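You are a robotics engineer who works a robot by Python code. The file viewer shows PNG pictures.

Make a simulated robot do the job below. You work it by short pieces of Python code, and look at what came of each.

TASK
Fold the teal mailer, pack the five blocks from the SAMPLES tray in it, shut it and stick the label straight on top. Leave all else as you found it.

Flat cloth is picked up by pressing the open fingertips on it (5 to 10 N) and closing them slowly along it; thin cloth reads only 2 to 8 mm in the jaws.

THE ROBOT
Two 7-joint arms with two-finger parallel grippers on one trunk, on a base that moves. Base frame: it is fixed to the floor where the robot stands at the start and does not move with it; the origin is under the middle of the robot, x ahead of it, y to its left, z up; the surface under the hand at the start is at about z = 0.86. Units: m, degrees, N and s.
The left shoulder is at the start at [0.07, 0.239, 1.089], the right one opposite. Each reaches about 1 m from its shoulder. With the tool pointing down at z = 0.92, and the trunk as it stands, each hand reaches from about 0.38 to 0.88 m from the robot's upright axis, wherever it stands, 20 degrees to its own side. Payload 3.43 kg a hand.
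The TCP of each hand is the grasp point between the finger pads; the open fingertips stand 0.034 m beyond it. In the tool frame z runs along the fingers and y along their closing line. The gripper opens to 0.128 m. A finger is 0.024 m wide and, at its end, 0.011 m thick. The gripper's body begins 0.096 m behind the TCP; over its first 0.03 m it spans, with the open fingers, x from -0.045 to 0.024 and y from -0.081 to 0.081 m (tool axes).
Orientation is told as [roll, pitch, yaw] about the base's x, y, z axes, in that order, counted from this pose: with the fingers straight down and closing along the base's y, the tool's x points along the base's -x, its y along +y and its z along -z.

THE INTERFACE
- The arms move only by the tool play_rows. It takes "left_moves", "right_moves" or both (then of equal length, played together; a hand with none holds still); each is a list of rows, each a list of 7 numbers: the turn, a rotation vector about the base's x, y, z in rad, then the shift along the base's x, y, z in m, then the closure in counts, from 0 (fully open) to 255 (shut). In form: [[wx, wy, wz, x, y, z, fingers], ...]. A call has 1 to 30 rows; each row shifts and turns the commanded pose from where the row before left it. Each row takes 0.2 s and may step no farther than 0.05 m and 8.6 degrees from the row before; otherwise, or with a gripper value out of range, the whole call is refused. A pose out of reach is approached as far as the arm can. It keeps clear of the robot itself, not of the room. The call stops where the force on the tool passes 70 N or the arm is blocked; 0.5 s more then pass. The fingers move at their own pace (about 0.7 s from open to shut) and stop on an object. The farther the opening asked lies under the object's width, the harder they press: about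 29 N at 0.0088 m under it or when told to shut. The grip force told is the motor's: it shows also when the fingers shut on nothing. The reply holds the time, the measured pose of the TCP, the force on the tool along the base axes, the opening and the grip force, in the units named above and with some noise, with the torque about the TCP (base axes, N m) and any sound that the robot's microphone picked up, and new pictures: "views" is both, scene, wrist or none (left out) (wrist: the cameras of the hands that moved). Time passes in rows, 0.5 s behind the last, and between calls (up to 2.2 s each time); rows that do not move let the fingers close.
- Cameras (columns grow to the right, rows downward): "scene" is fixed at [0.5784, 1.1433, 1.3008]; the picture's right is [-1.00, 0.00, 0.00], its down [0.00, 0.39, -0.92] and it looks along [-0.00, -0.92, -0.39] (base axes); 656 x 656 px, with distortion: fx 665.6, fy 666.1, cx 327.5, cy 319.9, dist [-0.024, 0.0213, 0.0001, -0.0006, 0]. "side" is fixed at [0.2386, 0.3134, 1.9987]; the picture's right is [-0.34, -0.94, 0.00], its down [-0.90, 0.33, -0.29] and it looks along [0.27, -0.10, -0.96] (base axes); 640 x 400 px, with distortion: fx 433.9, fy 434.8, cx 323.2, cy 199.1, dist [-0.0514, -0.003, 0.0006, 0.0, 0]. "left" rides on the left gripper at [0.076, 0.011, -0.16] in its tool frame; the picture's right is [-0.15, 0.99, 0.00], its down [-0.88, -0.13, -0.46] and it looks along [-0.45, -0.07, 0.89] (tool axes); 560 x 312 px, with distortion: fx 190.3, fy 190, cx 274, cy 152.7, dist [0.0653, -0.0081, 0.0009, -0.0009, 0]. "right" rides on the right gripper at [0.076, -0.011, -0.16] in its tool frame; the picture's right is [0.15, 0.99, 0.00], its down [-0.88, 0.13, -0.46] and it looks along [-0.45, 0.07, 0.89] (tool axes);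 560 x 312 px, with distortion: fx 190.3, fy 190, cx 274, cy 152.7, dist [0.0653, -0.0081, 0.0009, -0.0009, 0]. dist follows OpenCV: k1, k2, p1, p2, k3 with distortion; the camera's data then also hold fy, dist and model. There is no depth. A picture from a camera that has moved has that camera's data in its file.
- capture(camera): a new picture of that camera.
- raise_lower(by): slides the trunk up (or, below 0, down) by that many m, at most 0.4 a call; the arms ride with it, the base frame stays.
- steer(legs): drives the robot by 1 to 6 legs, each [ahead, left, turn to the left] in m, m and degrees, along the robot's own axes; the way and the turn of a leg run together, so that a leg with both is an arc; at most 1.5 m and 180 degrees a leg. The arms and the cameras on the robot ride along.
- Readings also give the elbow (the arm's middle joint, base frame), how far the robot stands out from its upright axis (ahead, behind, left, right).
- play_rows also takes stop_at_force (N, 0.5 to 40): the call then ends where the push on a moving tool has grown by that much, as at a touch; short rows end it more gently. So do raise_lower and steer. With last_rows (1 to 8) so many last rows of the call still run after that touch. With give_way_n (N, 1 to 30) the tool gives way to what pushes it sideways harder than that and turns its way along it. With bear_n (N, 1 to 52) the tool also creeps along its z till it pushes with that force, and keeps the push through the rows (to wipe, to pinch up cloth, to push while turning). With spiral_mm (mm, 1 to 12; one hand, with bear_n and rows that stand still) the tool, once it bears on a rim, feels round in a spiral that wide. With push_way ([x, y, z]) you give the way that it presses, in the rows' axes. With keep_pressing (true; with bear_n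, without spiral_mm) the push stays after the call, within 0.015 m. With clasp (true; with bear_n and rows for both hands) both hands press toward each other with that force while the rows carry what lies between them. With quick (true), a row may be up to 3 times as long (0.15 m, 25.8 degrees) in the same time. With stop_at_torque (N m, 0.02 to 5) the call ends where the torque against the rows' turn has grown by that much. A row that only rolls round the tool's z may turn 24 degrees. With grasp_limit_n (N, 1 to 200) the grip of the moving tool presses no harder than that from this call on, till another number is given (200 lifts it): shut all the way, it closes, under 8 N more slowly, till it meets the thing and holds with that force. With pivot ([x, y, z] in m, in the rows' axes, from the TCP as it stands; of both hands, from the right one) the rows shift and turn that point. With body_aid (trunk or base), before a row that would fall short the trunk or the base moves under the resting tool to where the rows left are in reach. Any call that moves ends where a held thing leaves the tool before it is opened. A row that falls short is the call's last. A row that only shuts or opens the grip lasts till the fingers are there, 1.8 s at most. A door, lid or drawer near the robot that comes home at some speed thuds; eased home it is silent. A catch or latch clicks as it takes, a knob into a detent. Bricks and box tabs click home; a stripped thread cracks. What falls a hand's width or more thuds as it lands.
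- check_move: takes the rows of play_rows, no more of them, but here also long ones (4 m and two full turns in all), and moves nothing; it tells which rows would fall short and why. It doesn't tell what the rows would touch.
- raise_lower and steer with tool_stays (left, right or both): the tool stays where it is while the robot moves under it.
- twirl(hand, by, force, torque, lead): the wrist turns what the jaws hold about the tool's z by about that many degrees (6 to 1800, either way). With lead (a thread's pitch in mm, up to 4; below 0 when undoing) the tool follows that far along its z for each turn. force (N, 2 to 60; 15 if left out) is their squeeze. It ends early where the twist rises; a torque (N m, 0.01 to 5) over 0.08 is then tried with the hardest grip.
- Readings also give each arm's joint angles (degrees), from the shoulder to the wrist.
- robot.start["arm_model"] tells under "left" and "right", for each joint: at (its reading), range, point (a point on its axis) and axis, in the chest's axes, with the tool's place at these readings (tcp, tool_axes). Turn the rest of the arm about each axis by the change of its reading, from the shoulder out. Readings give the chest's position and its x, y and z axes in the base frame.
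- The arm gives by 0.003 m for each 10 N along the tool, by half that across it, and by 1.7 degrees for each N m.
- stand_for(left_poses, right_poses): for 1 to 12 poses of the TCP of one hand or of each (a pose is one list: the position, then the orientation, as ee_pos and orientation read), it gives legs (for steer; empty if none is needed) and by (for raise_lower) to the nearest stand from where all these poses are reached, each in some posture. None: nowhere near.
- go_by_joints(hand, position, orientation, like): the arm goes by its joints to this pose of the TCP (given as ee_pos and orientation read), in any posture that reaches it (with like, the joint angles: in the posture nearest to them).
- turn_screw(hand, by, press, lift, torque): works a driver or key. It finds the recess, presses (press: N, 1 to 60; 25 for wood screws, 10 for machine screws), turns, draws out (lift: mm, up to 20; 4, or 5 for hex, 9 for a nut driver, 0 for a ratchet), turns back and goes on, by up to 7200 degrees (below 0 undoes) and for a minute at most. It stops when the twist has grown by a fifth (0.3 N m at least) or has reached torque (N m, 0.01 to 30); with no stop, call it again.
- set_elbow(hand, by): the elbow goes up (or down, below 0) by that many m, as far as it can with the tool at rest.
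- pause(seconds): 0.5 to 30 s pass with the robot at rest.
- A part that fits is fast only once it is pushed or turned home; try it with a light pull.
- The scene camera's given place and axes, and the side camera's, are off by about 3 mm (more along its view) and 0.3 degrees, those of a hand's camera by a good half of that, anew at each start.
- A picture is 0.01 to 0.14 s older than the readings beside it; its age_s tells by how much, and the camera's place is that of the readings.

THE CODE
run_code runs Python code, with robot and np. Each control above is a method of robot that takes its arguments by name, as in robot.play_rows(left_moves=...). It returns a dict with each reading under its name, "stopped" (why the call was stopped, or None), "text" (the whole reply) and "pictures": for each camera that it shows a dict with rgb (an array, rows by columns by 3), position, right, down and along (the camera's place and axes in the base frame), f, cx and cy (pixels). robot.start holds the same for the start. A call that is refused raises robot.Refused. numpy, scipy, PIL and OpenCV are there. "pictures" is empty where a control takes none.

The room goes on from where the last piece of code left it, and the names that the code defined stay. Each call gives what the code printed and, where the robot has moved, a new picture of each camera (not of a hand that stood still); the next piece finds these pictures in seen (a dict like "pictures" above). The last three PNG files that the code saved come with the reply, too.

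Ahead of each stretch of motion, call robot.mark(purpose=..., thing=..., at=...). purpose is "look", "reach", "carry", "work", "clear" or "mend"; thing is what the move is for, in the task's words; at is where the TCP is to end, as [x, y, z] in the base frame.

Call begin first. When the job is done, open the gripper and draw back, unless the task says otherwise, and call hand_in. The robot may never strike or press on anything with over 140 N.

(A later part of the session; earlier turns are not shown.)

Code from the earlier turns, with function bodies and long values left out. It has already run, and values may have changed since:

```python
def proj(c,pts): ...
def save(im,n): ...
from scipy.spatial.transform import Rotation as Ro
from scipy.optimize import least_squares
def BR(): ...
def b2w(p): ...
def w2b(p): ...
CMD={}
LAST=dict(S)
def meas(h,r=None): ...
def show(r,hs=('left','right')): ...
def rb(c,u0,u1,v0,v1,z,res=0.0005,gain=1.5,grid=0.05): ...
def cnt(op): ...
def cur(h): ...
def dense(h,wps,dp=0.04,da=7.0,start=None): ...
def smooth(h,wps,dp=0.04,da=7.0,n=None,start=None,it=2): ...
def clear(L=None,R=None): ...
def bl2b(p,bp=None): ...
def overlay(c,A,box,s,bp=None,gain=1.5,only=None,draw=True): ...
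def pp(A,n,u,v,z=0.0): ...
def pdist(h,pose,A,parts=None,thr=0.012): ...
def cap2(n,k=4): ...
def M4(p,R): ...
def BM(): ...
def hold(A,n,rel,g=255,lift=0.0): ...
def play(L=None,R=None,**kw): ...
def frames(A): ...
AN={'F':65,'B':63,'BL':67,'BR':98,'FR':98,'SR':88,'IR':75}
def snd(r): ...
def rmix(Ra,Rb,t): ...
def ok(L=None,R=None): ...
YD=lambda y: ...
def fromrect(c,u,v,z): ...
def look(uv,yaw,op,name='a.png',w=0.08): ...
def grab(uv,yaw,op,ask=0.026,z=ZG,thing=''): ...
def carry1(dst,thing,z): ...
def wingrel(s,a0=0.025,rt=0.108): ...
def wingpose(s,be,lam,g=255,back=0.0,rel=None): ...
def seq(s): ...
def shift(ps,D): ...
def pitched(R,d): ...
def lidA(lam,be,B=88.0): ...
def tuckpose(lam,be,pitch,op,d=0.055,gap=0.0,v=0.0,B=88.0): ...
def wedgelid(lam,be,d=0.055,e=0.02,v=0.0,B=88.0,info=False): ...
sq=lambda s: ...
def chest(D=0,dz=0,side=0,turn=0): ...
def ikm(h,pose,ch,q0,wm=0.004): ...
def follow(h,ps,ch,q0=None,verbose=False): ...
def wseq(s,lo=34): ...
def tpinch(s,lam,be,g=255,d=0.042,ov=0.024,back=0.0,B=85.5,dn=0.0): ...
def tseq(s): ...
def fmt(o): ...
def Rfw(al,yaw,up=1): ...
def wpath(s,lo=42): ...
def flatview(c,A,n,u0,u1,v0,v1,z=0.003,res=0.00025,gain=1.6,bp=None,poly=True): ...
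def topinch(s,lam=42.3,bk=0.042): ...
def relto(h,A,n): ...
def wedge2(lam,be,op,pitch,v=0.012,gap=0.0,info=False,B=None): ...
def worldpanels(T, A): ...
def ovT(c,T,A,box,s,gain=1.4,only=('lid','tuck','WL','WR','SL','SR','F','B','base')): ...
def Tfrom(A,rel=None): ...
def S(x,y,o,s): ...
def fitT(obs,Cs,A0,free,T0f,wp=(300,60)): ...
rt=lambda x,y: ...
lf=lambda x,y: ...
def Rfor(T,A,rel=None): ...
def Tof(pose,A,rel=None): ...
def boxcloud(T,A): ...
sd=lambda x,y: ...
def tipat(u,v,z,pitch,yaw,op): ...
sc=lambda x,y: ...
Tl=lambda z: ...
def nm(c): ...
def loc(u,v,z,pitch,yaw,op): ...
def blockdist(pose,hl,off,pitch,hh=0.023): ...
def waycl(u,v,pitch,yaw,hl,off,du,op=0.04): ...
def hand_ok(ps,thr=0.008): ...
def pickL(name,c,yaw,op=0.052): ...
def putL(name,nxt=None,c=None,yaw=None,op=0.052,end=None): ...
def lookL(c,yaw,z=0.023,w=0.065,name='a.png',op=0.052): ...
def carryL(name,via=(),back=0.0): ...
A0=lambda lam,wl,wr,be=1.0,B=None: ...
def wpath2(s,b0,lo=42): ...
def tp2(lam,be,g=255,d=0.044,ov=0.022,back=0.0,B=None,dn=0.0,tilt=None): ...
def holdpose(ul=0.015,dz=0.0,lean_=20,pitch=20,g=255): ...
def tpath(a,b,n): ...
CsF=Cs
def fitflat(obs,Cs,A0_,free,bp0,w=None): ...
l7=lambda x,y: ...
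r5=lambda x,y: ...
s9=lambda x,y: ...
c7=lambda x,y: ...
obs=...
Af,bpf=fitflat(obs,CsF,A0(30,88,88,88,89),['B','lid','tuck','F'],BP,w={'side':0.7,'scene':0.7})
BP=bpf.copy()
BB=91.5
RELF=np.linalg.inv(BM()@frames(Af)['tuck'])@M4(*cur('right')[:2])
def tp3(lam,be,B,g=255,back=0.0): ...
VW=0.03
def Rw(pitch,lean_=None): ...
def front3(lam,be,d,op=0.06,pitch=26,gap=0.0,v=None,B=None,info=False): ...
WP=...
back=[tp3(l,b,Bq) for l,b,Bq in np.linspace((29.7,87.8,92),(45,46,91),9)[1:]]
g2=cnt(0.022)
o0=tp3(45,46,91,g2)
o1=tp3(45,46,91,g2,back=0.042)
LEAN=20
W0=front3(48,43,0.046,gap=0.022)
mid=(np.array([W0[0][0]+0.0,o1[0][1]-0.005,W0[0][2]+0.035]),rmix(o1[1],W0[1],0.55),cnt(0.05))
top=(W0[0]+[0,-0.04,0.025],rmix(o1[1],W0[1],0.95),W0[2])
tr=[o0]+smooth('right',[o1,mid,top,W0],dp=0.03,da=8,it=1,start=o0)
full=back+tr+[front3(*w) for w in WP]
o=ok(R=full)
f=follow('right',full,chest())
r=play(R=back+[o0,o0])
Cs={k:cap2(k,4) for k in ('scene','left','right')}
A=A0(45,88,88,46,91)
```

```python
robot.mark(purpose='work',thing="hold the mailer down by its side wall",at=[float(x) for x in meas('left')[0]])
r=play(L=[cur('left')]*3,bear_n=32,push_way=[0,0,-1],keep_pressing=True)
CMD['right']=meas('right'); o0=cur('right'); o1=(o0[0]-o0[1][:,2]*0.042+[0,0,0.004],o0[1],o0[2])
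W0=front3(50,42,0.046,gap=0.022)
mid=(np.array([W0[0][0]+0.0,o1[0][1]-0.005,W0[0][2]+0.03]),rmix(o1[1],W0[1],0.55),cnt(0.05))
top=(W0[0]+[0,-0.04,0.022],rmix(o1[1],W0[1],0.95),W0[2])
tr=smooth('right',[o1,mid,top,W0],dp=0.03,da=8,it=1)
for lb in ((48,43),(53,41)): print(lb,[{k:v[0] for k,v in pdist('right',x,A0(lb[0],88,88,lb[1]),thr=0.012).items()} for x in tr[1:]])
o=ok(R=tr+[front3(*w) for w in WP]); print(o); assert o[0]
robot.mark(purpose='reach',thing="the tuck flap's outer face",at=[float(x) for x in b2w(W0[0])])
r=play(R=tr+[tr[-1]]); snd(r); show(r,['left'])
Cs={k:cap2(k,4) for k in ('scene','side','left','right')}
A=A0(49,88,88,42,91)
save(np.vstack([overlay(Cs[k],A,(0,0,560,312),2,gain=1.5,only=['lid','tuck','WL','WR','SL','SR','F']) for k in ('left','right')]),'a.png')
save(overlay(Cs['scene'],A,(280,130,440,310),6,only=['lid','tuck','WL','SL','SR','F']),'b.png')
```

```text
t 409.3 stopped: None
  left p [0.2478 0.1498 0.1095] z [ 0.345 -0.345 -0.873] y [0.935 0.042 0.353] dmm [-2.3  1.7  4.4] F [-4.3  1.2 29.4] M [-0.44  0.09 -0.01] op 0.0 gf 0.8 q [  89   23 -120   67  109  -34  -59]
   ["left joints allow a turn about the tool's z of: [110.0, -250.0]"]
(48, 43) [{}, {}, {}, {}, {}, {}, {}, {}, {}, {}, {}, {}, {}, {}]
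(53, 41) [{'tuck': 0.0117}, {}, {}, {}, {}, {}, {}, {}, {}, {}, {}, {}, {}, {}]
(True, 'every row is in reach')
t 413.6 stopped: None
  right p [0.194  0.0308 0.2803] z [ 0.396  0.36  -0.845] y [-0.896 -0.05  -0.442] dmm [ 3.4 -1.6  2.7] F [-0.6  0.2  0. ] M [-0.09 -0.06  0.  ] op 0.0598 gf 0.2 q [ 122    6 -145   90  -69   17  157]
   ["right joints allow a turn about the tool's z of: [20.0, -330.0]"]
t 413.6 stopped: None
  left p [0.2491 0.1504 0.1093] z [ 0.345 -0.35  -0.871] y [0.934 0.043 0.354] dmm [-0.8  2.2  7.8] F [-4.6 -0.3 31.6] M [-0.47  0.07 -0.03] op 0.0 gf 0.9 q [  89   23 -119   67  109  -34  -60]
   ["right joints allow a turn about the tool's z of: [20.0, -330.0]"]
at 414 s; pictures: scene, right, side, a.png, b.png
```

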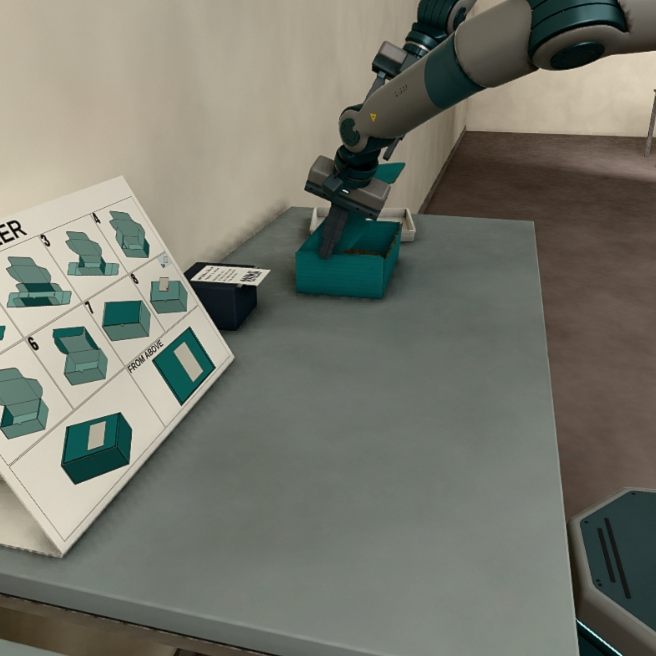

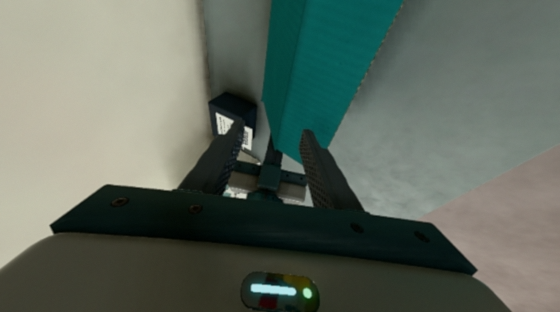

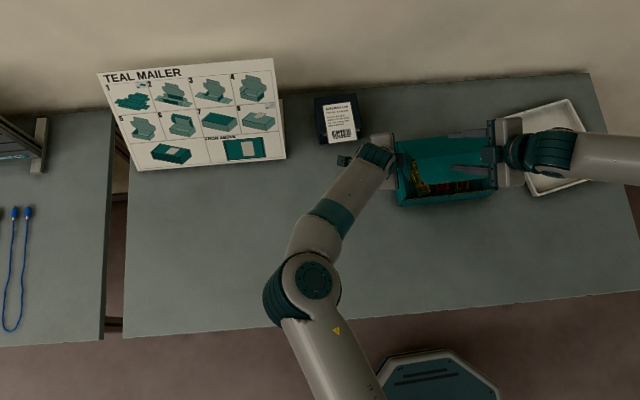

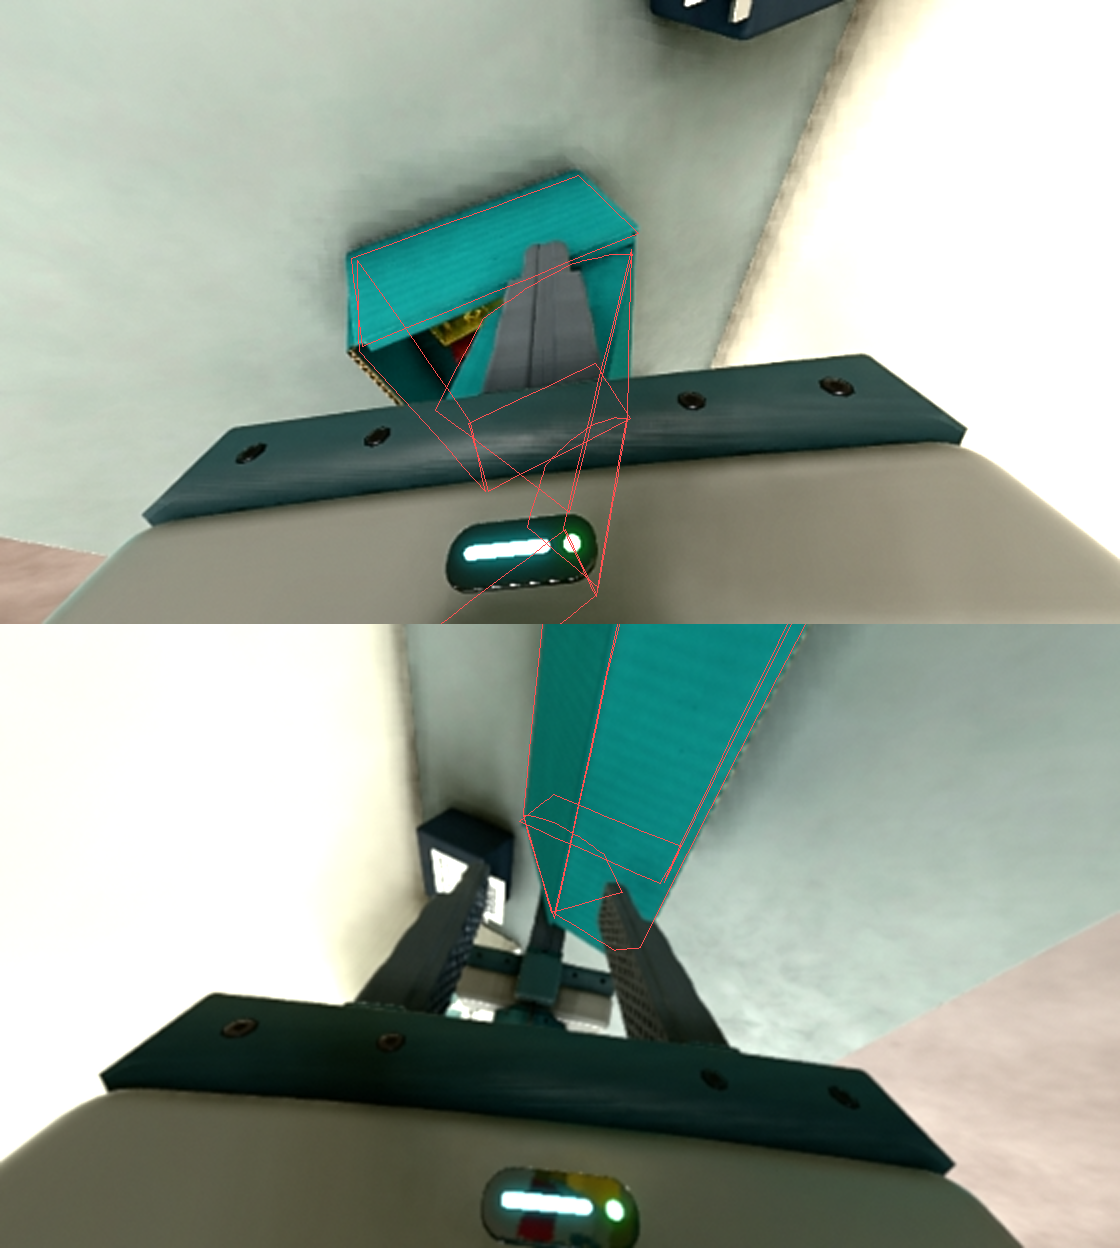

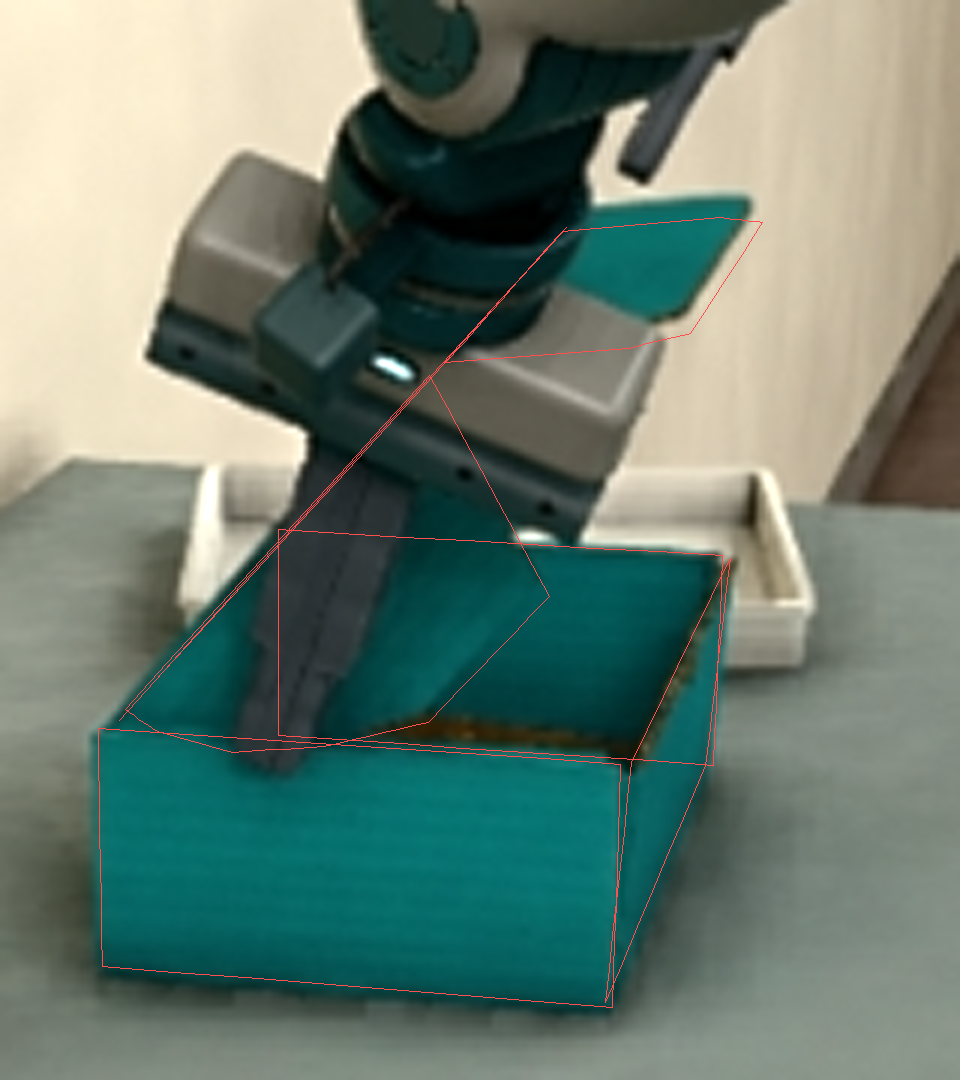

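```python
C={n:cap2(n,4) for n in ['scene','side','left','right']}
A=A0(51,88,88,42)
a=overlay(C['scene'],A,(280,130,440,310),6,only=['lid','tuck','F'])
b=overlay(C['side'],A,(370,110,550,240),6,only=['lid','tuck','F'])
save(a,'a.png'); save(b,'b.png')
l=np.vstack([overlay(C['left'],A,(0,0,560,312),2,only=['lid','tuck','F']),overlay(C['right'],A,(0,0,560,312),2,only=['lid','tuck','F'])]); save(l,'c.png')
show(LAST)
print(AN,BP,BB)
```

```text
t 413.6 stopped: None
  left p [0.2491 0.1504 0.1093] z [ 0.345 -0.35  -0.871] y [0.934 0.043 0.354] dmm [-0.8  2.2  7.8] F [-4.6 -0.3 31.6] M [-0.47  0.07 -0.03] op 0.0 gf 0.9 q [  89   23 -119   67  109  -34  -60]
  right p [0.194  0.0308 0.2803] z [ 0.396  0.36  -0.845] y [-0.896 -0.05  -0.442] dmm [ 3.4 -1.6  2.7] F [-0.6  0.2  0. ] M [-0.09 -0.06  0.  ] op 0.0598 gf 0.2 q [ 122    6 -145   90  -69   17  157]
   ["right joints allow a turn about the tool's z of: [20.0, -330.0]"]
{'F': 86.0, 'B': 90.0, 'BL': 90, 'BR': 90, 'FR': 90, 'SR': 90, 'IR': 180, 'FL': 90, 'SL': 90, 'IL': 180, 'lid': 0, 'tuck': 0, 'WL': 0, 'WR': 0} [0.24321182 0.00535775 2.86522715] 91.5
at 414 s; pictures: a.png, b.png, c.png
```

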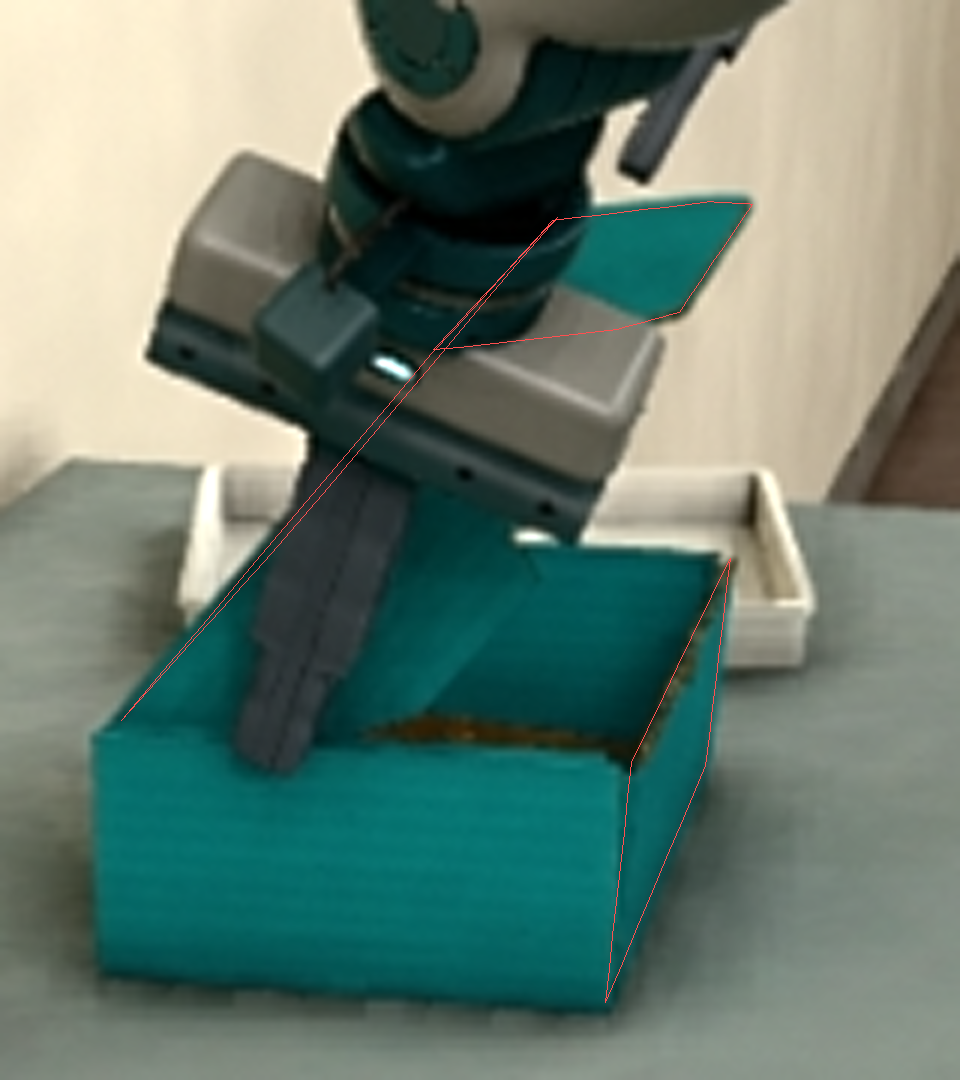

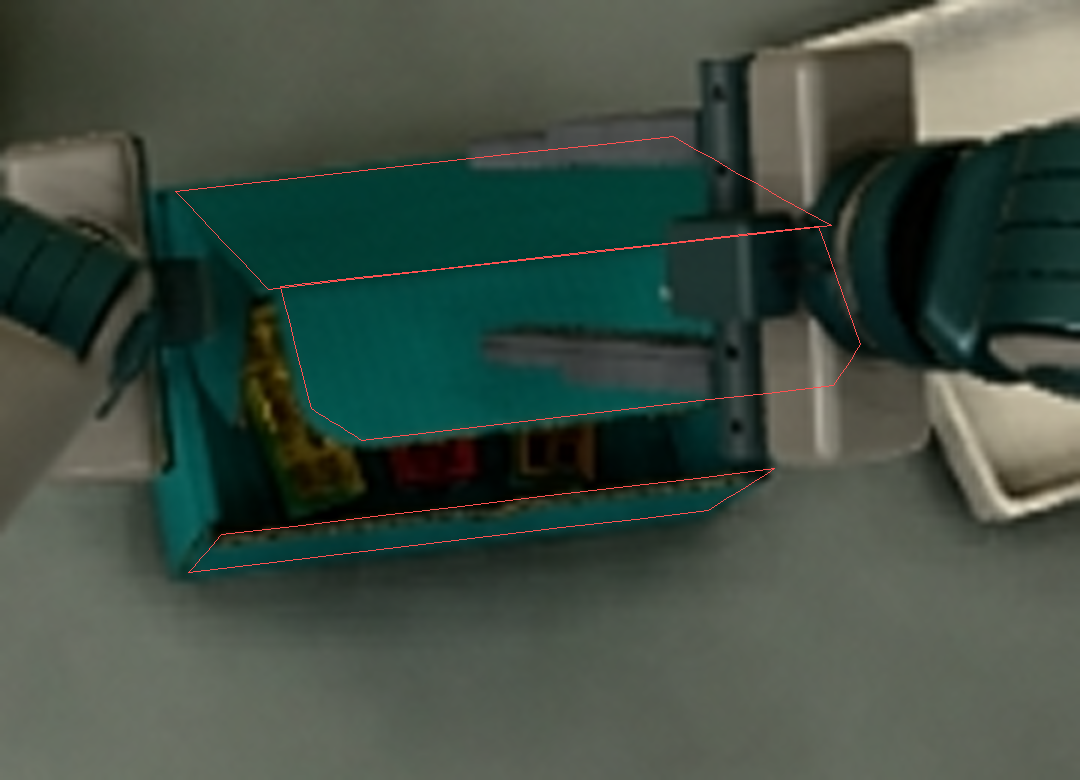

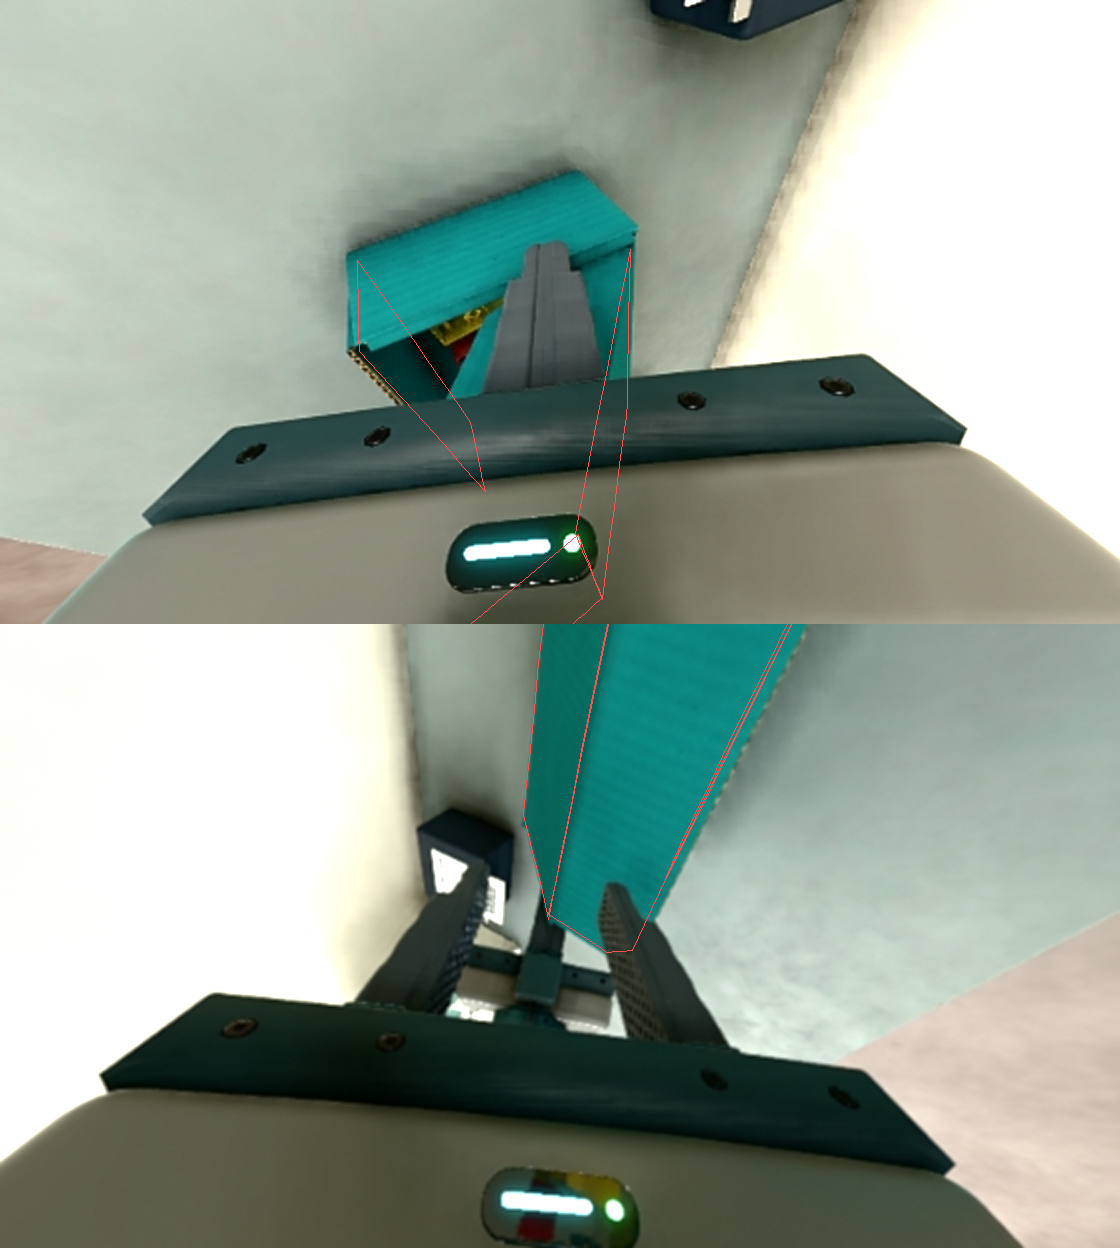

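```python
im=rb(C['side'],0.12,0.36,-0.16,0.17,0.02,res=0.0004,gain=2.5,grid=0.05); save(im,'a.png')
CMD['right']=meas('right')
WP=[(48,43,.046),(43,52,.046),(38,65,.046),(34,79,.046),(31.5,90,.046),(30,99,.046),(28.5,105,.046),(25,105.5,.0445),(21,105,.042)]
ps=[front3(*w,info=True) for w in WP]
for p,w in zip(ps,WP): print(p[0].round(4),pdist('right',p,A0(w[0],88,88,w[1])))
path=dense('right',ps,0.012,4)
print(len(path),ok(R=path))
print(fmt(follow('right',path,chest())))
clear(R=path)
```

```text
(48, 43) rear finger over lid 0.0299 e 0.037 front z 0.2039 tip-wall [-0.0117  0.1216]
(43, 52) rear finger over lid 0.021 e 0.024 front z 0.1809 tip-wall [-0.0211  0.095 ]
(38, 65) rear finger over lid 0.0111 e 0.012 front z 0.1538 tip-wall [-0.0235  0.0638]
(34, 79) rear finger over lid 0.0052 e 0.02 front z 0.1331 tip-wall [-0.0173  0.0369]
(31.5, 90) rear finger over lid 0.0026 e 0.03 front z 0.1205 tip-wall [-0.0082  0.0207]
(30, 99) rear finger over lid 0.002 e 0.039 front z 0.113 tip-wall [0.0012 0.0112]
(28.5, 105) rear finger over lid 0.0019 e 0.045 front z 0.1075 tip-wall [0.0079 0.0048]
(25, 105.5) rear finger over lid 0.0012 e 0.048 front z 0.0999 tip-wall [ 0.0085 -0.0047]
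(21, 105) rear finger over lid 0.0008 e 0.05 front z 0.0921 tip-wall [ 0.0086 -0.0152]
[0.1827 0.032  0.2495] {'tuck': (0.0003, 'tip+')}
[0.1722 0.0315 0.2265] {'tuck': (0.0006, 'tip+')}
[0.1679 0.0313 0.1993] {'lid': (0.0113, 'tip-'), 'tuck': (0.0003, 'tip+')}
[0.1696 0.0314 0.1787] {'lid': (0.0056, 'tip-'), 'tuck': (0.0005, 'tip+')}
[0.1742 0.0316 0.166 ] {'lid': (0.0031, 'tip-'), 'tuck': (0.0004, 'tip+')}
[0.1795 0.0319 0.1586] {'lid': (0.0025, 'tip-'), 'tuck': (0.0004, 'tip+')}
[0.1832 0.032  0.153 ] {'lid': (0.0027, 'tip-'), 'tuck': (0.0004, 'tip+')}
[0.1824 0.032  0.1454] {'lid': (0.0014, 'tip-'), 'tuck': (0.0003, 'tip+')}
[0.1812 0.0319 0.1376] {'F': (0.0076, 'tip+'), 'lid': (0.0018, 'tip-'), 'tuck': (0.0008, 'tip+')}
17 (True, 'every row is in reach')
[(8, 7), (5, 7), (8, 7), (11, 7), (13, 7), (14, 7), (15, 7), (16, 7), (16, 7), (17, 7), (17, 7), (18, 7), (18, 7), (19, 7), (20, 7), (20, 7), (20, 7)]
hand-hand (0.0813, 'body') row 7 lowest body {'left': np.float64(0.149), 'right': np.float64(0.176)}
at 414 s; pictures: scene, side, a.png
```

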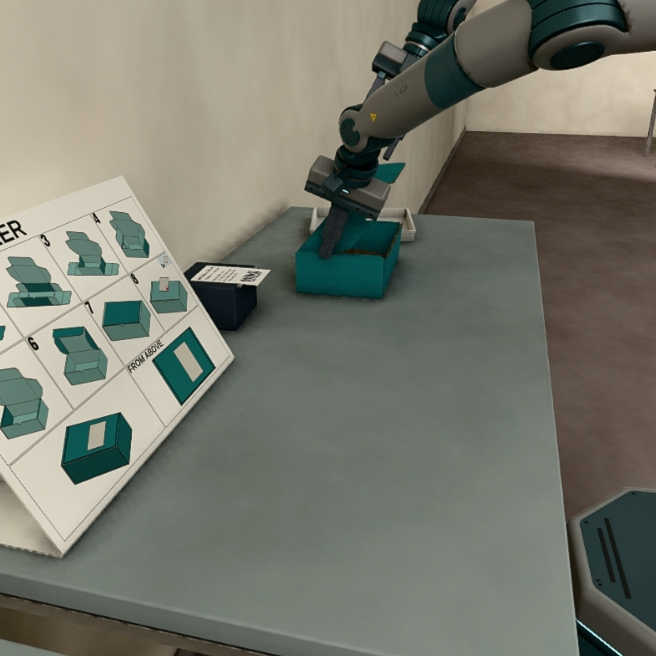

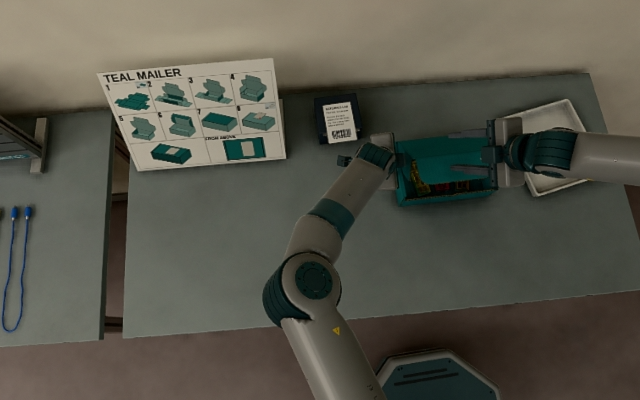

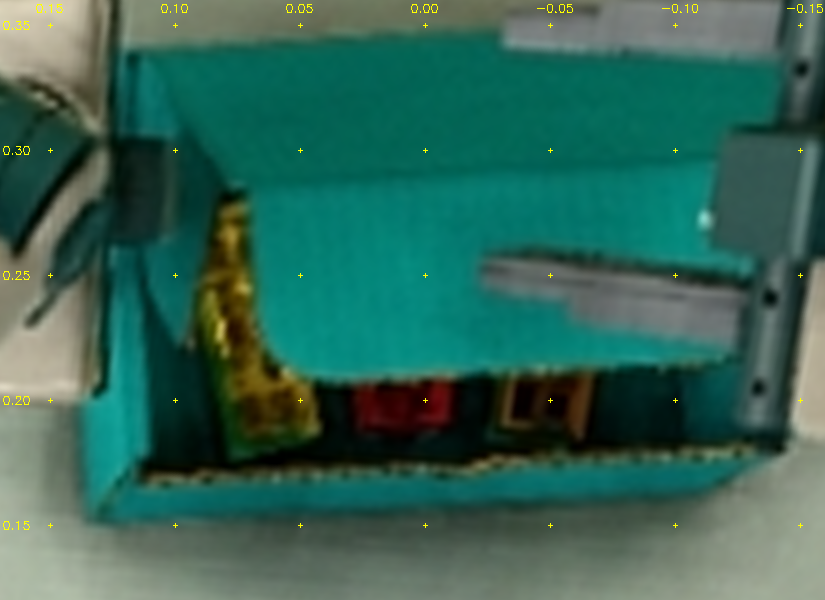

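```python
WP1=WP[:6]
ps=[front3(*w) for w in WP1]
path=dense('right',ps,0.010,4)
robot.mark(purpose='work',thing='tuck flap of the teal mailer',at=[float(x) for x in b2w(ps[-1][0])])
r=play(R=path+[path[-1]]*2)
snd(r); show(r,['left'])
C={n:cap2(n,3) for n in ['scene','side','left','right']}
A=A0(30,88,88,99)
a=overlay(C['scene'],A,(280,150,440,310),6,only=['lid','tuck','F'])
b=overlay(C['side'],A,(370,110,550,240),6,only=['lid','tuck','F'])
save(a,'a.png'); save(b,'b.png')
l=np.vstack([overlay(C['left'],A,(140,60,350,220),5,only=['lid','tuck','F'])[:, :1050],overlay(C['right'],A,(170,0,380,200),5,only=['lid','tuck','F'])]); save(l,'c.png')
```

```text
t 419.9 stopped: None
  right p [0.1761 0.0314 0.1583] z [ 0.385  0.363 -0.848] y [-0.902 -0.044 -0.429] dmm [-3.4 -0.4 -0.3] F [-3.8 -0.6  3.6] M [-0.02  0.21 -0.02] op 0.06 gf 1.1 q [  58   17  -59   90 -133   76  146]
   ["right joints allow a turn about the tool's z of: [60.0, -360.0]"]
t 419.9 stopped: None
  left p [0.2493 0.1505 0.1093] z [ 0.347 -0.347 -0.871] y [0.934 0.042 0.356] dmm [-0.6  2.3  7.8] F [-4.5  0.8 30. ] M [-0.47  0.01 -0.08] op 0.0 gf 1.6 q [  89   23 -119   66  109  -34  -60]
   ["right joints allow a turn about the tool's z of: [60.0, -360.0]"]
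at 420 s; pictures: scene, right, side, a.png, b.png, c.png
```

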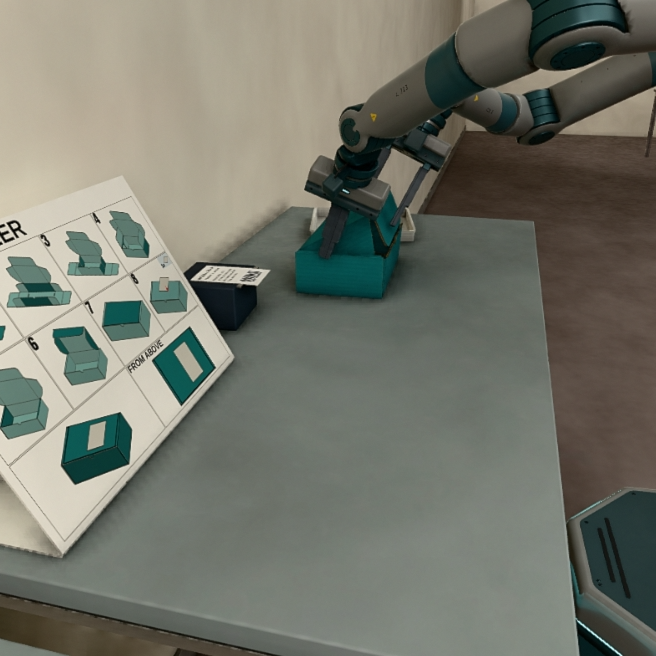

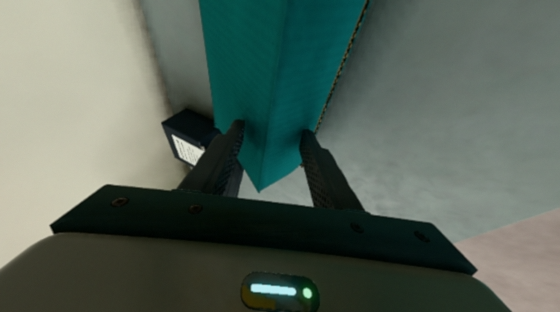

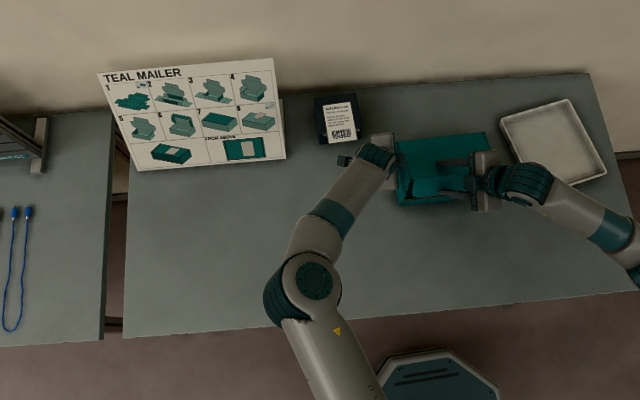

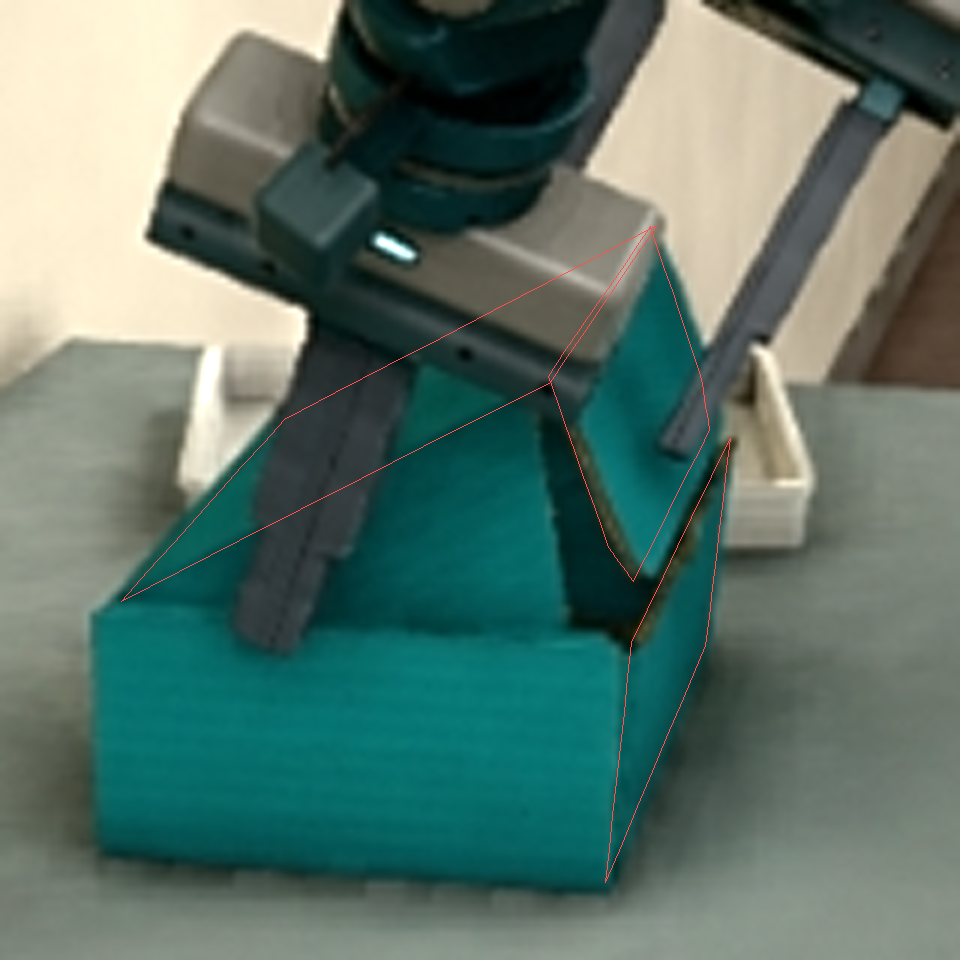

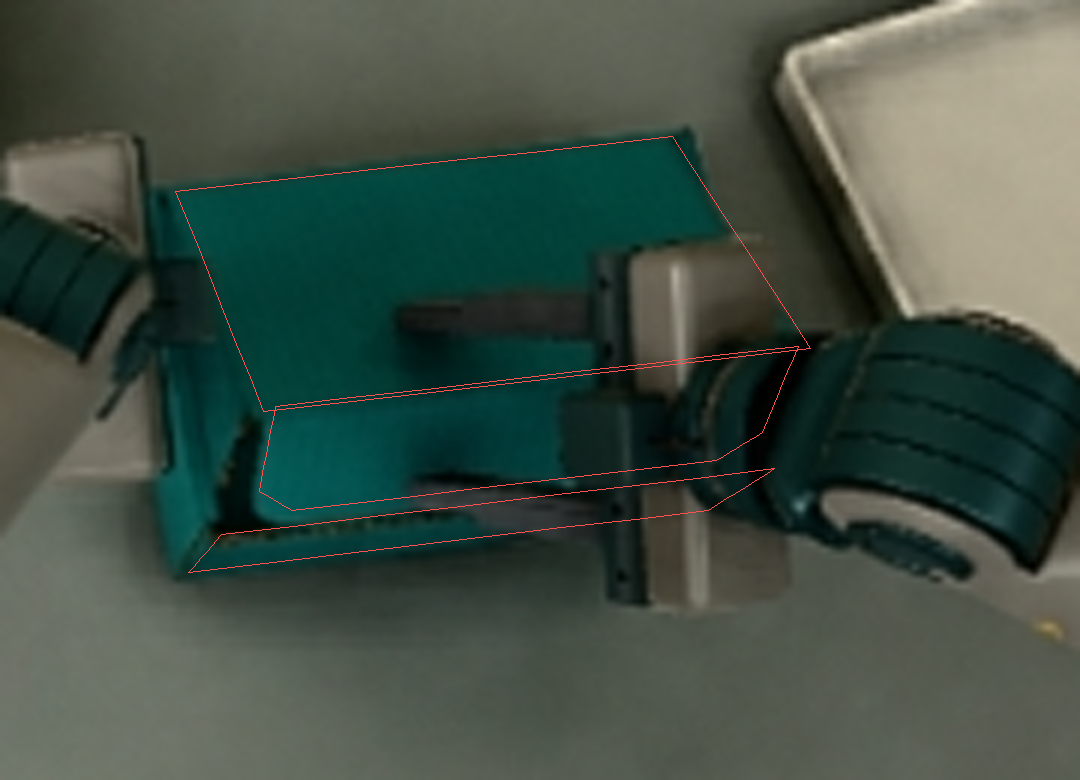

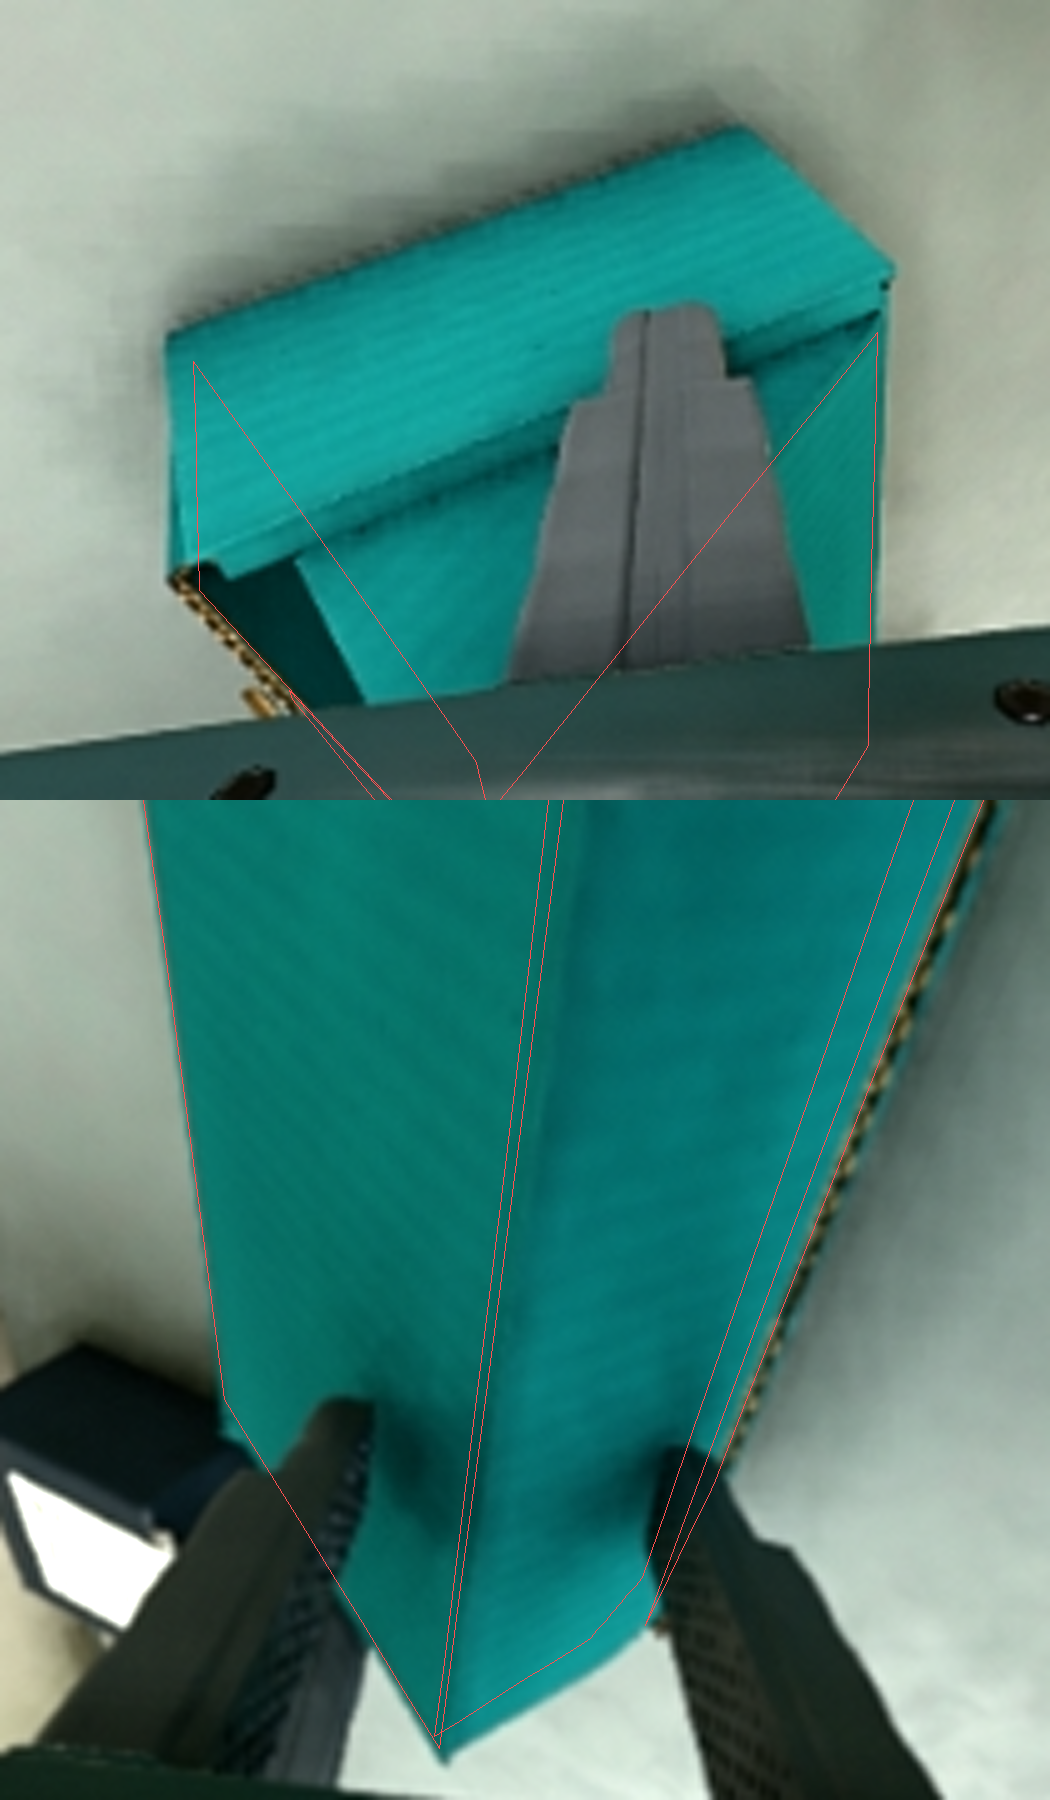

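```python
def sh(p,d): return (p[0]+np.array(d),p[1],p[2])
OFF=[0.003,0,0]
ps=[sh(front3(29.5,102,.046,info=True),[0.002,0,0]),sh(front3(28.7,105,.046,info=True),OFF)]
robot.mark(purpose='work',thing='tuck flap of the teal mailer',at=[float(x) for x in b2w(ps[-1][0])])
r=play(R=ps+[ps[-1]])
snd(r)
def look(lam,be):
    global C
    C={n:cap2(n,3) for n in ['scene','side','left','right']}
    A=A0(lam,88,88,be)
    a=overlay(C['scene'],A,(340,180,420,280),10,only=['lid','tuck','F'],gain=1.8)
    a2=overlay(C['scene'],A,(340,180,420,280),10,draw=False,gain=1.8)
    b=overlay(C['side'],A,(370,110,550,240),6,draw=False,gain=2)
    save(np.hstack([a,a2]),'a.png'); save(b,'b.png')
    l=np.vstack([overlay(C['left'],A,(140,110,350,220),5,draw=False),overlay(C['right'],A,(190,0,400,200),5,only=['lid','tuck','F'])]); save(l,'c.png')
look(28.7,105)
```

```text
(29.5, 102) rear finger over lid 0.002 e 0.042 front z 0.1108 tip-wall [0.0045 0.0086]
(28.7, 105) rear finger over lid 0.002 e 0.045 front z 0.108 tip-wall [0.0079 0.0053]
t 420.7 stopped: None
  right p [0.1835 0.0326 0.1529] z [ 0.385  0.363 -0.848] y [-0.902 -0.044 -0.429] dmm [-2.8  0.5 -0.6] F [-4.1 -1.2  2.7] M [-0.05  0.2  -0.02] op 0.0601 gf 1.3 q [  58   17  -60   88 -133   76  145]
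   ["right joints allow a turn about the tool's z of: [60.0, -360.0]"]
at 421 s; pictures: scene, right, side, a.png, b.png, c.png
```

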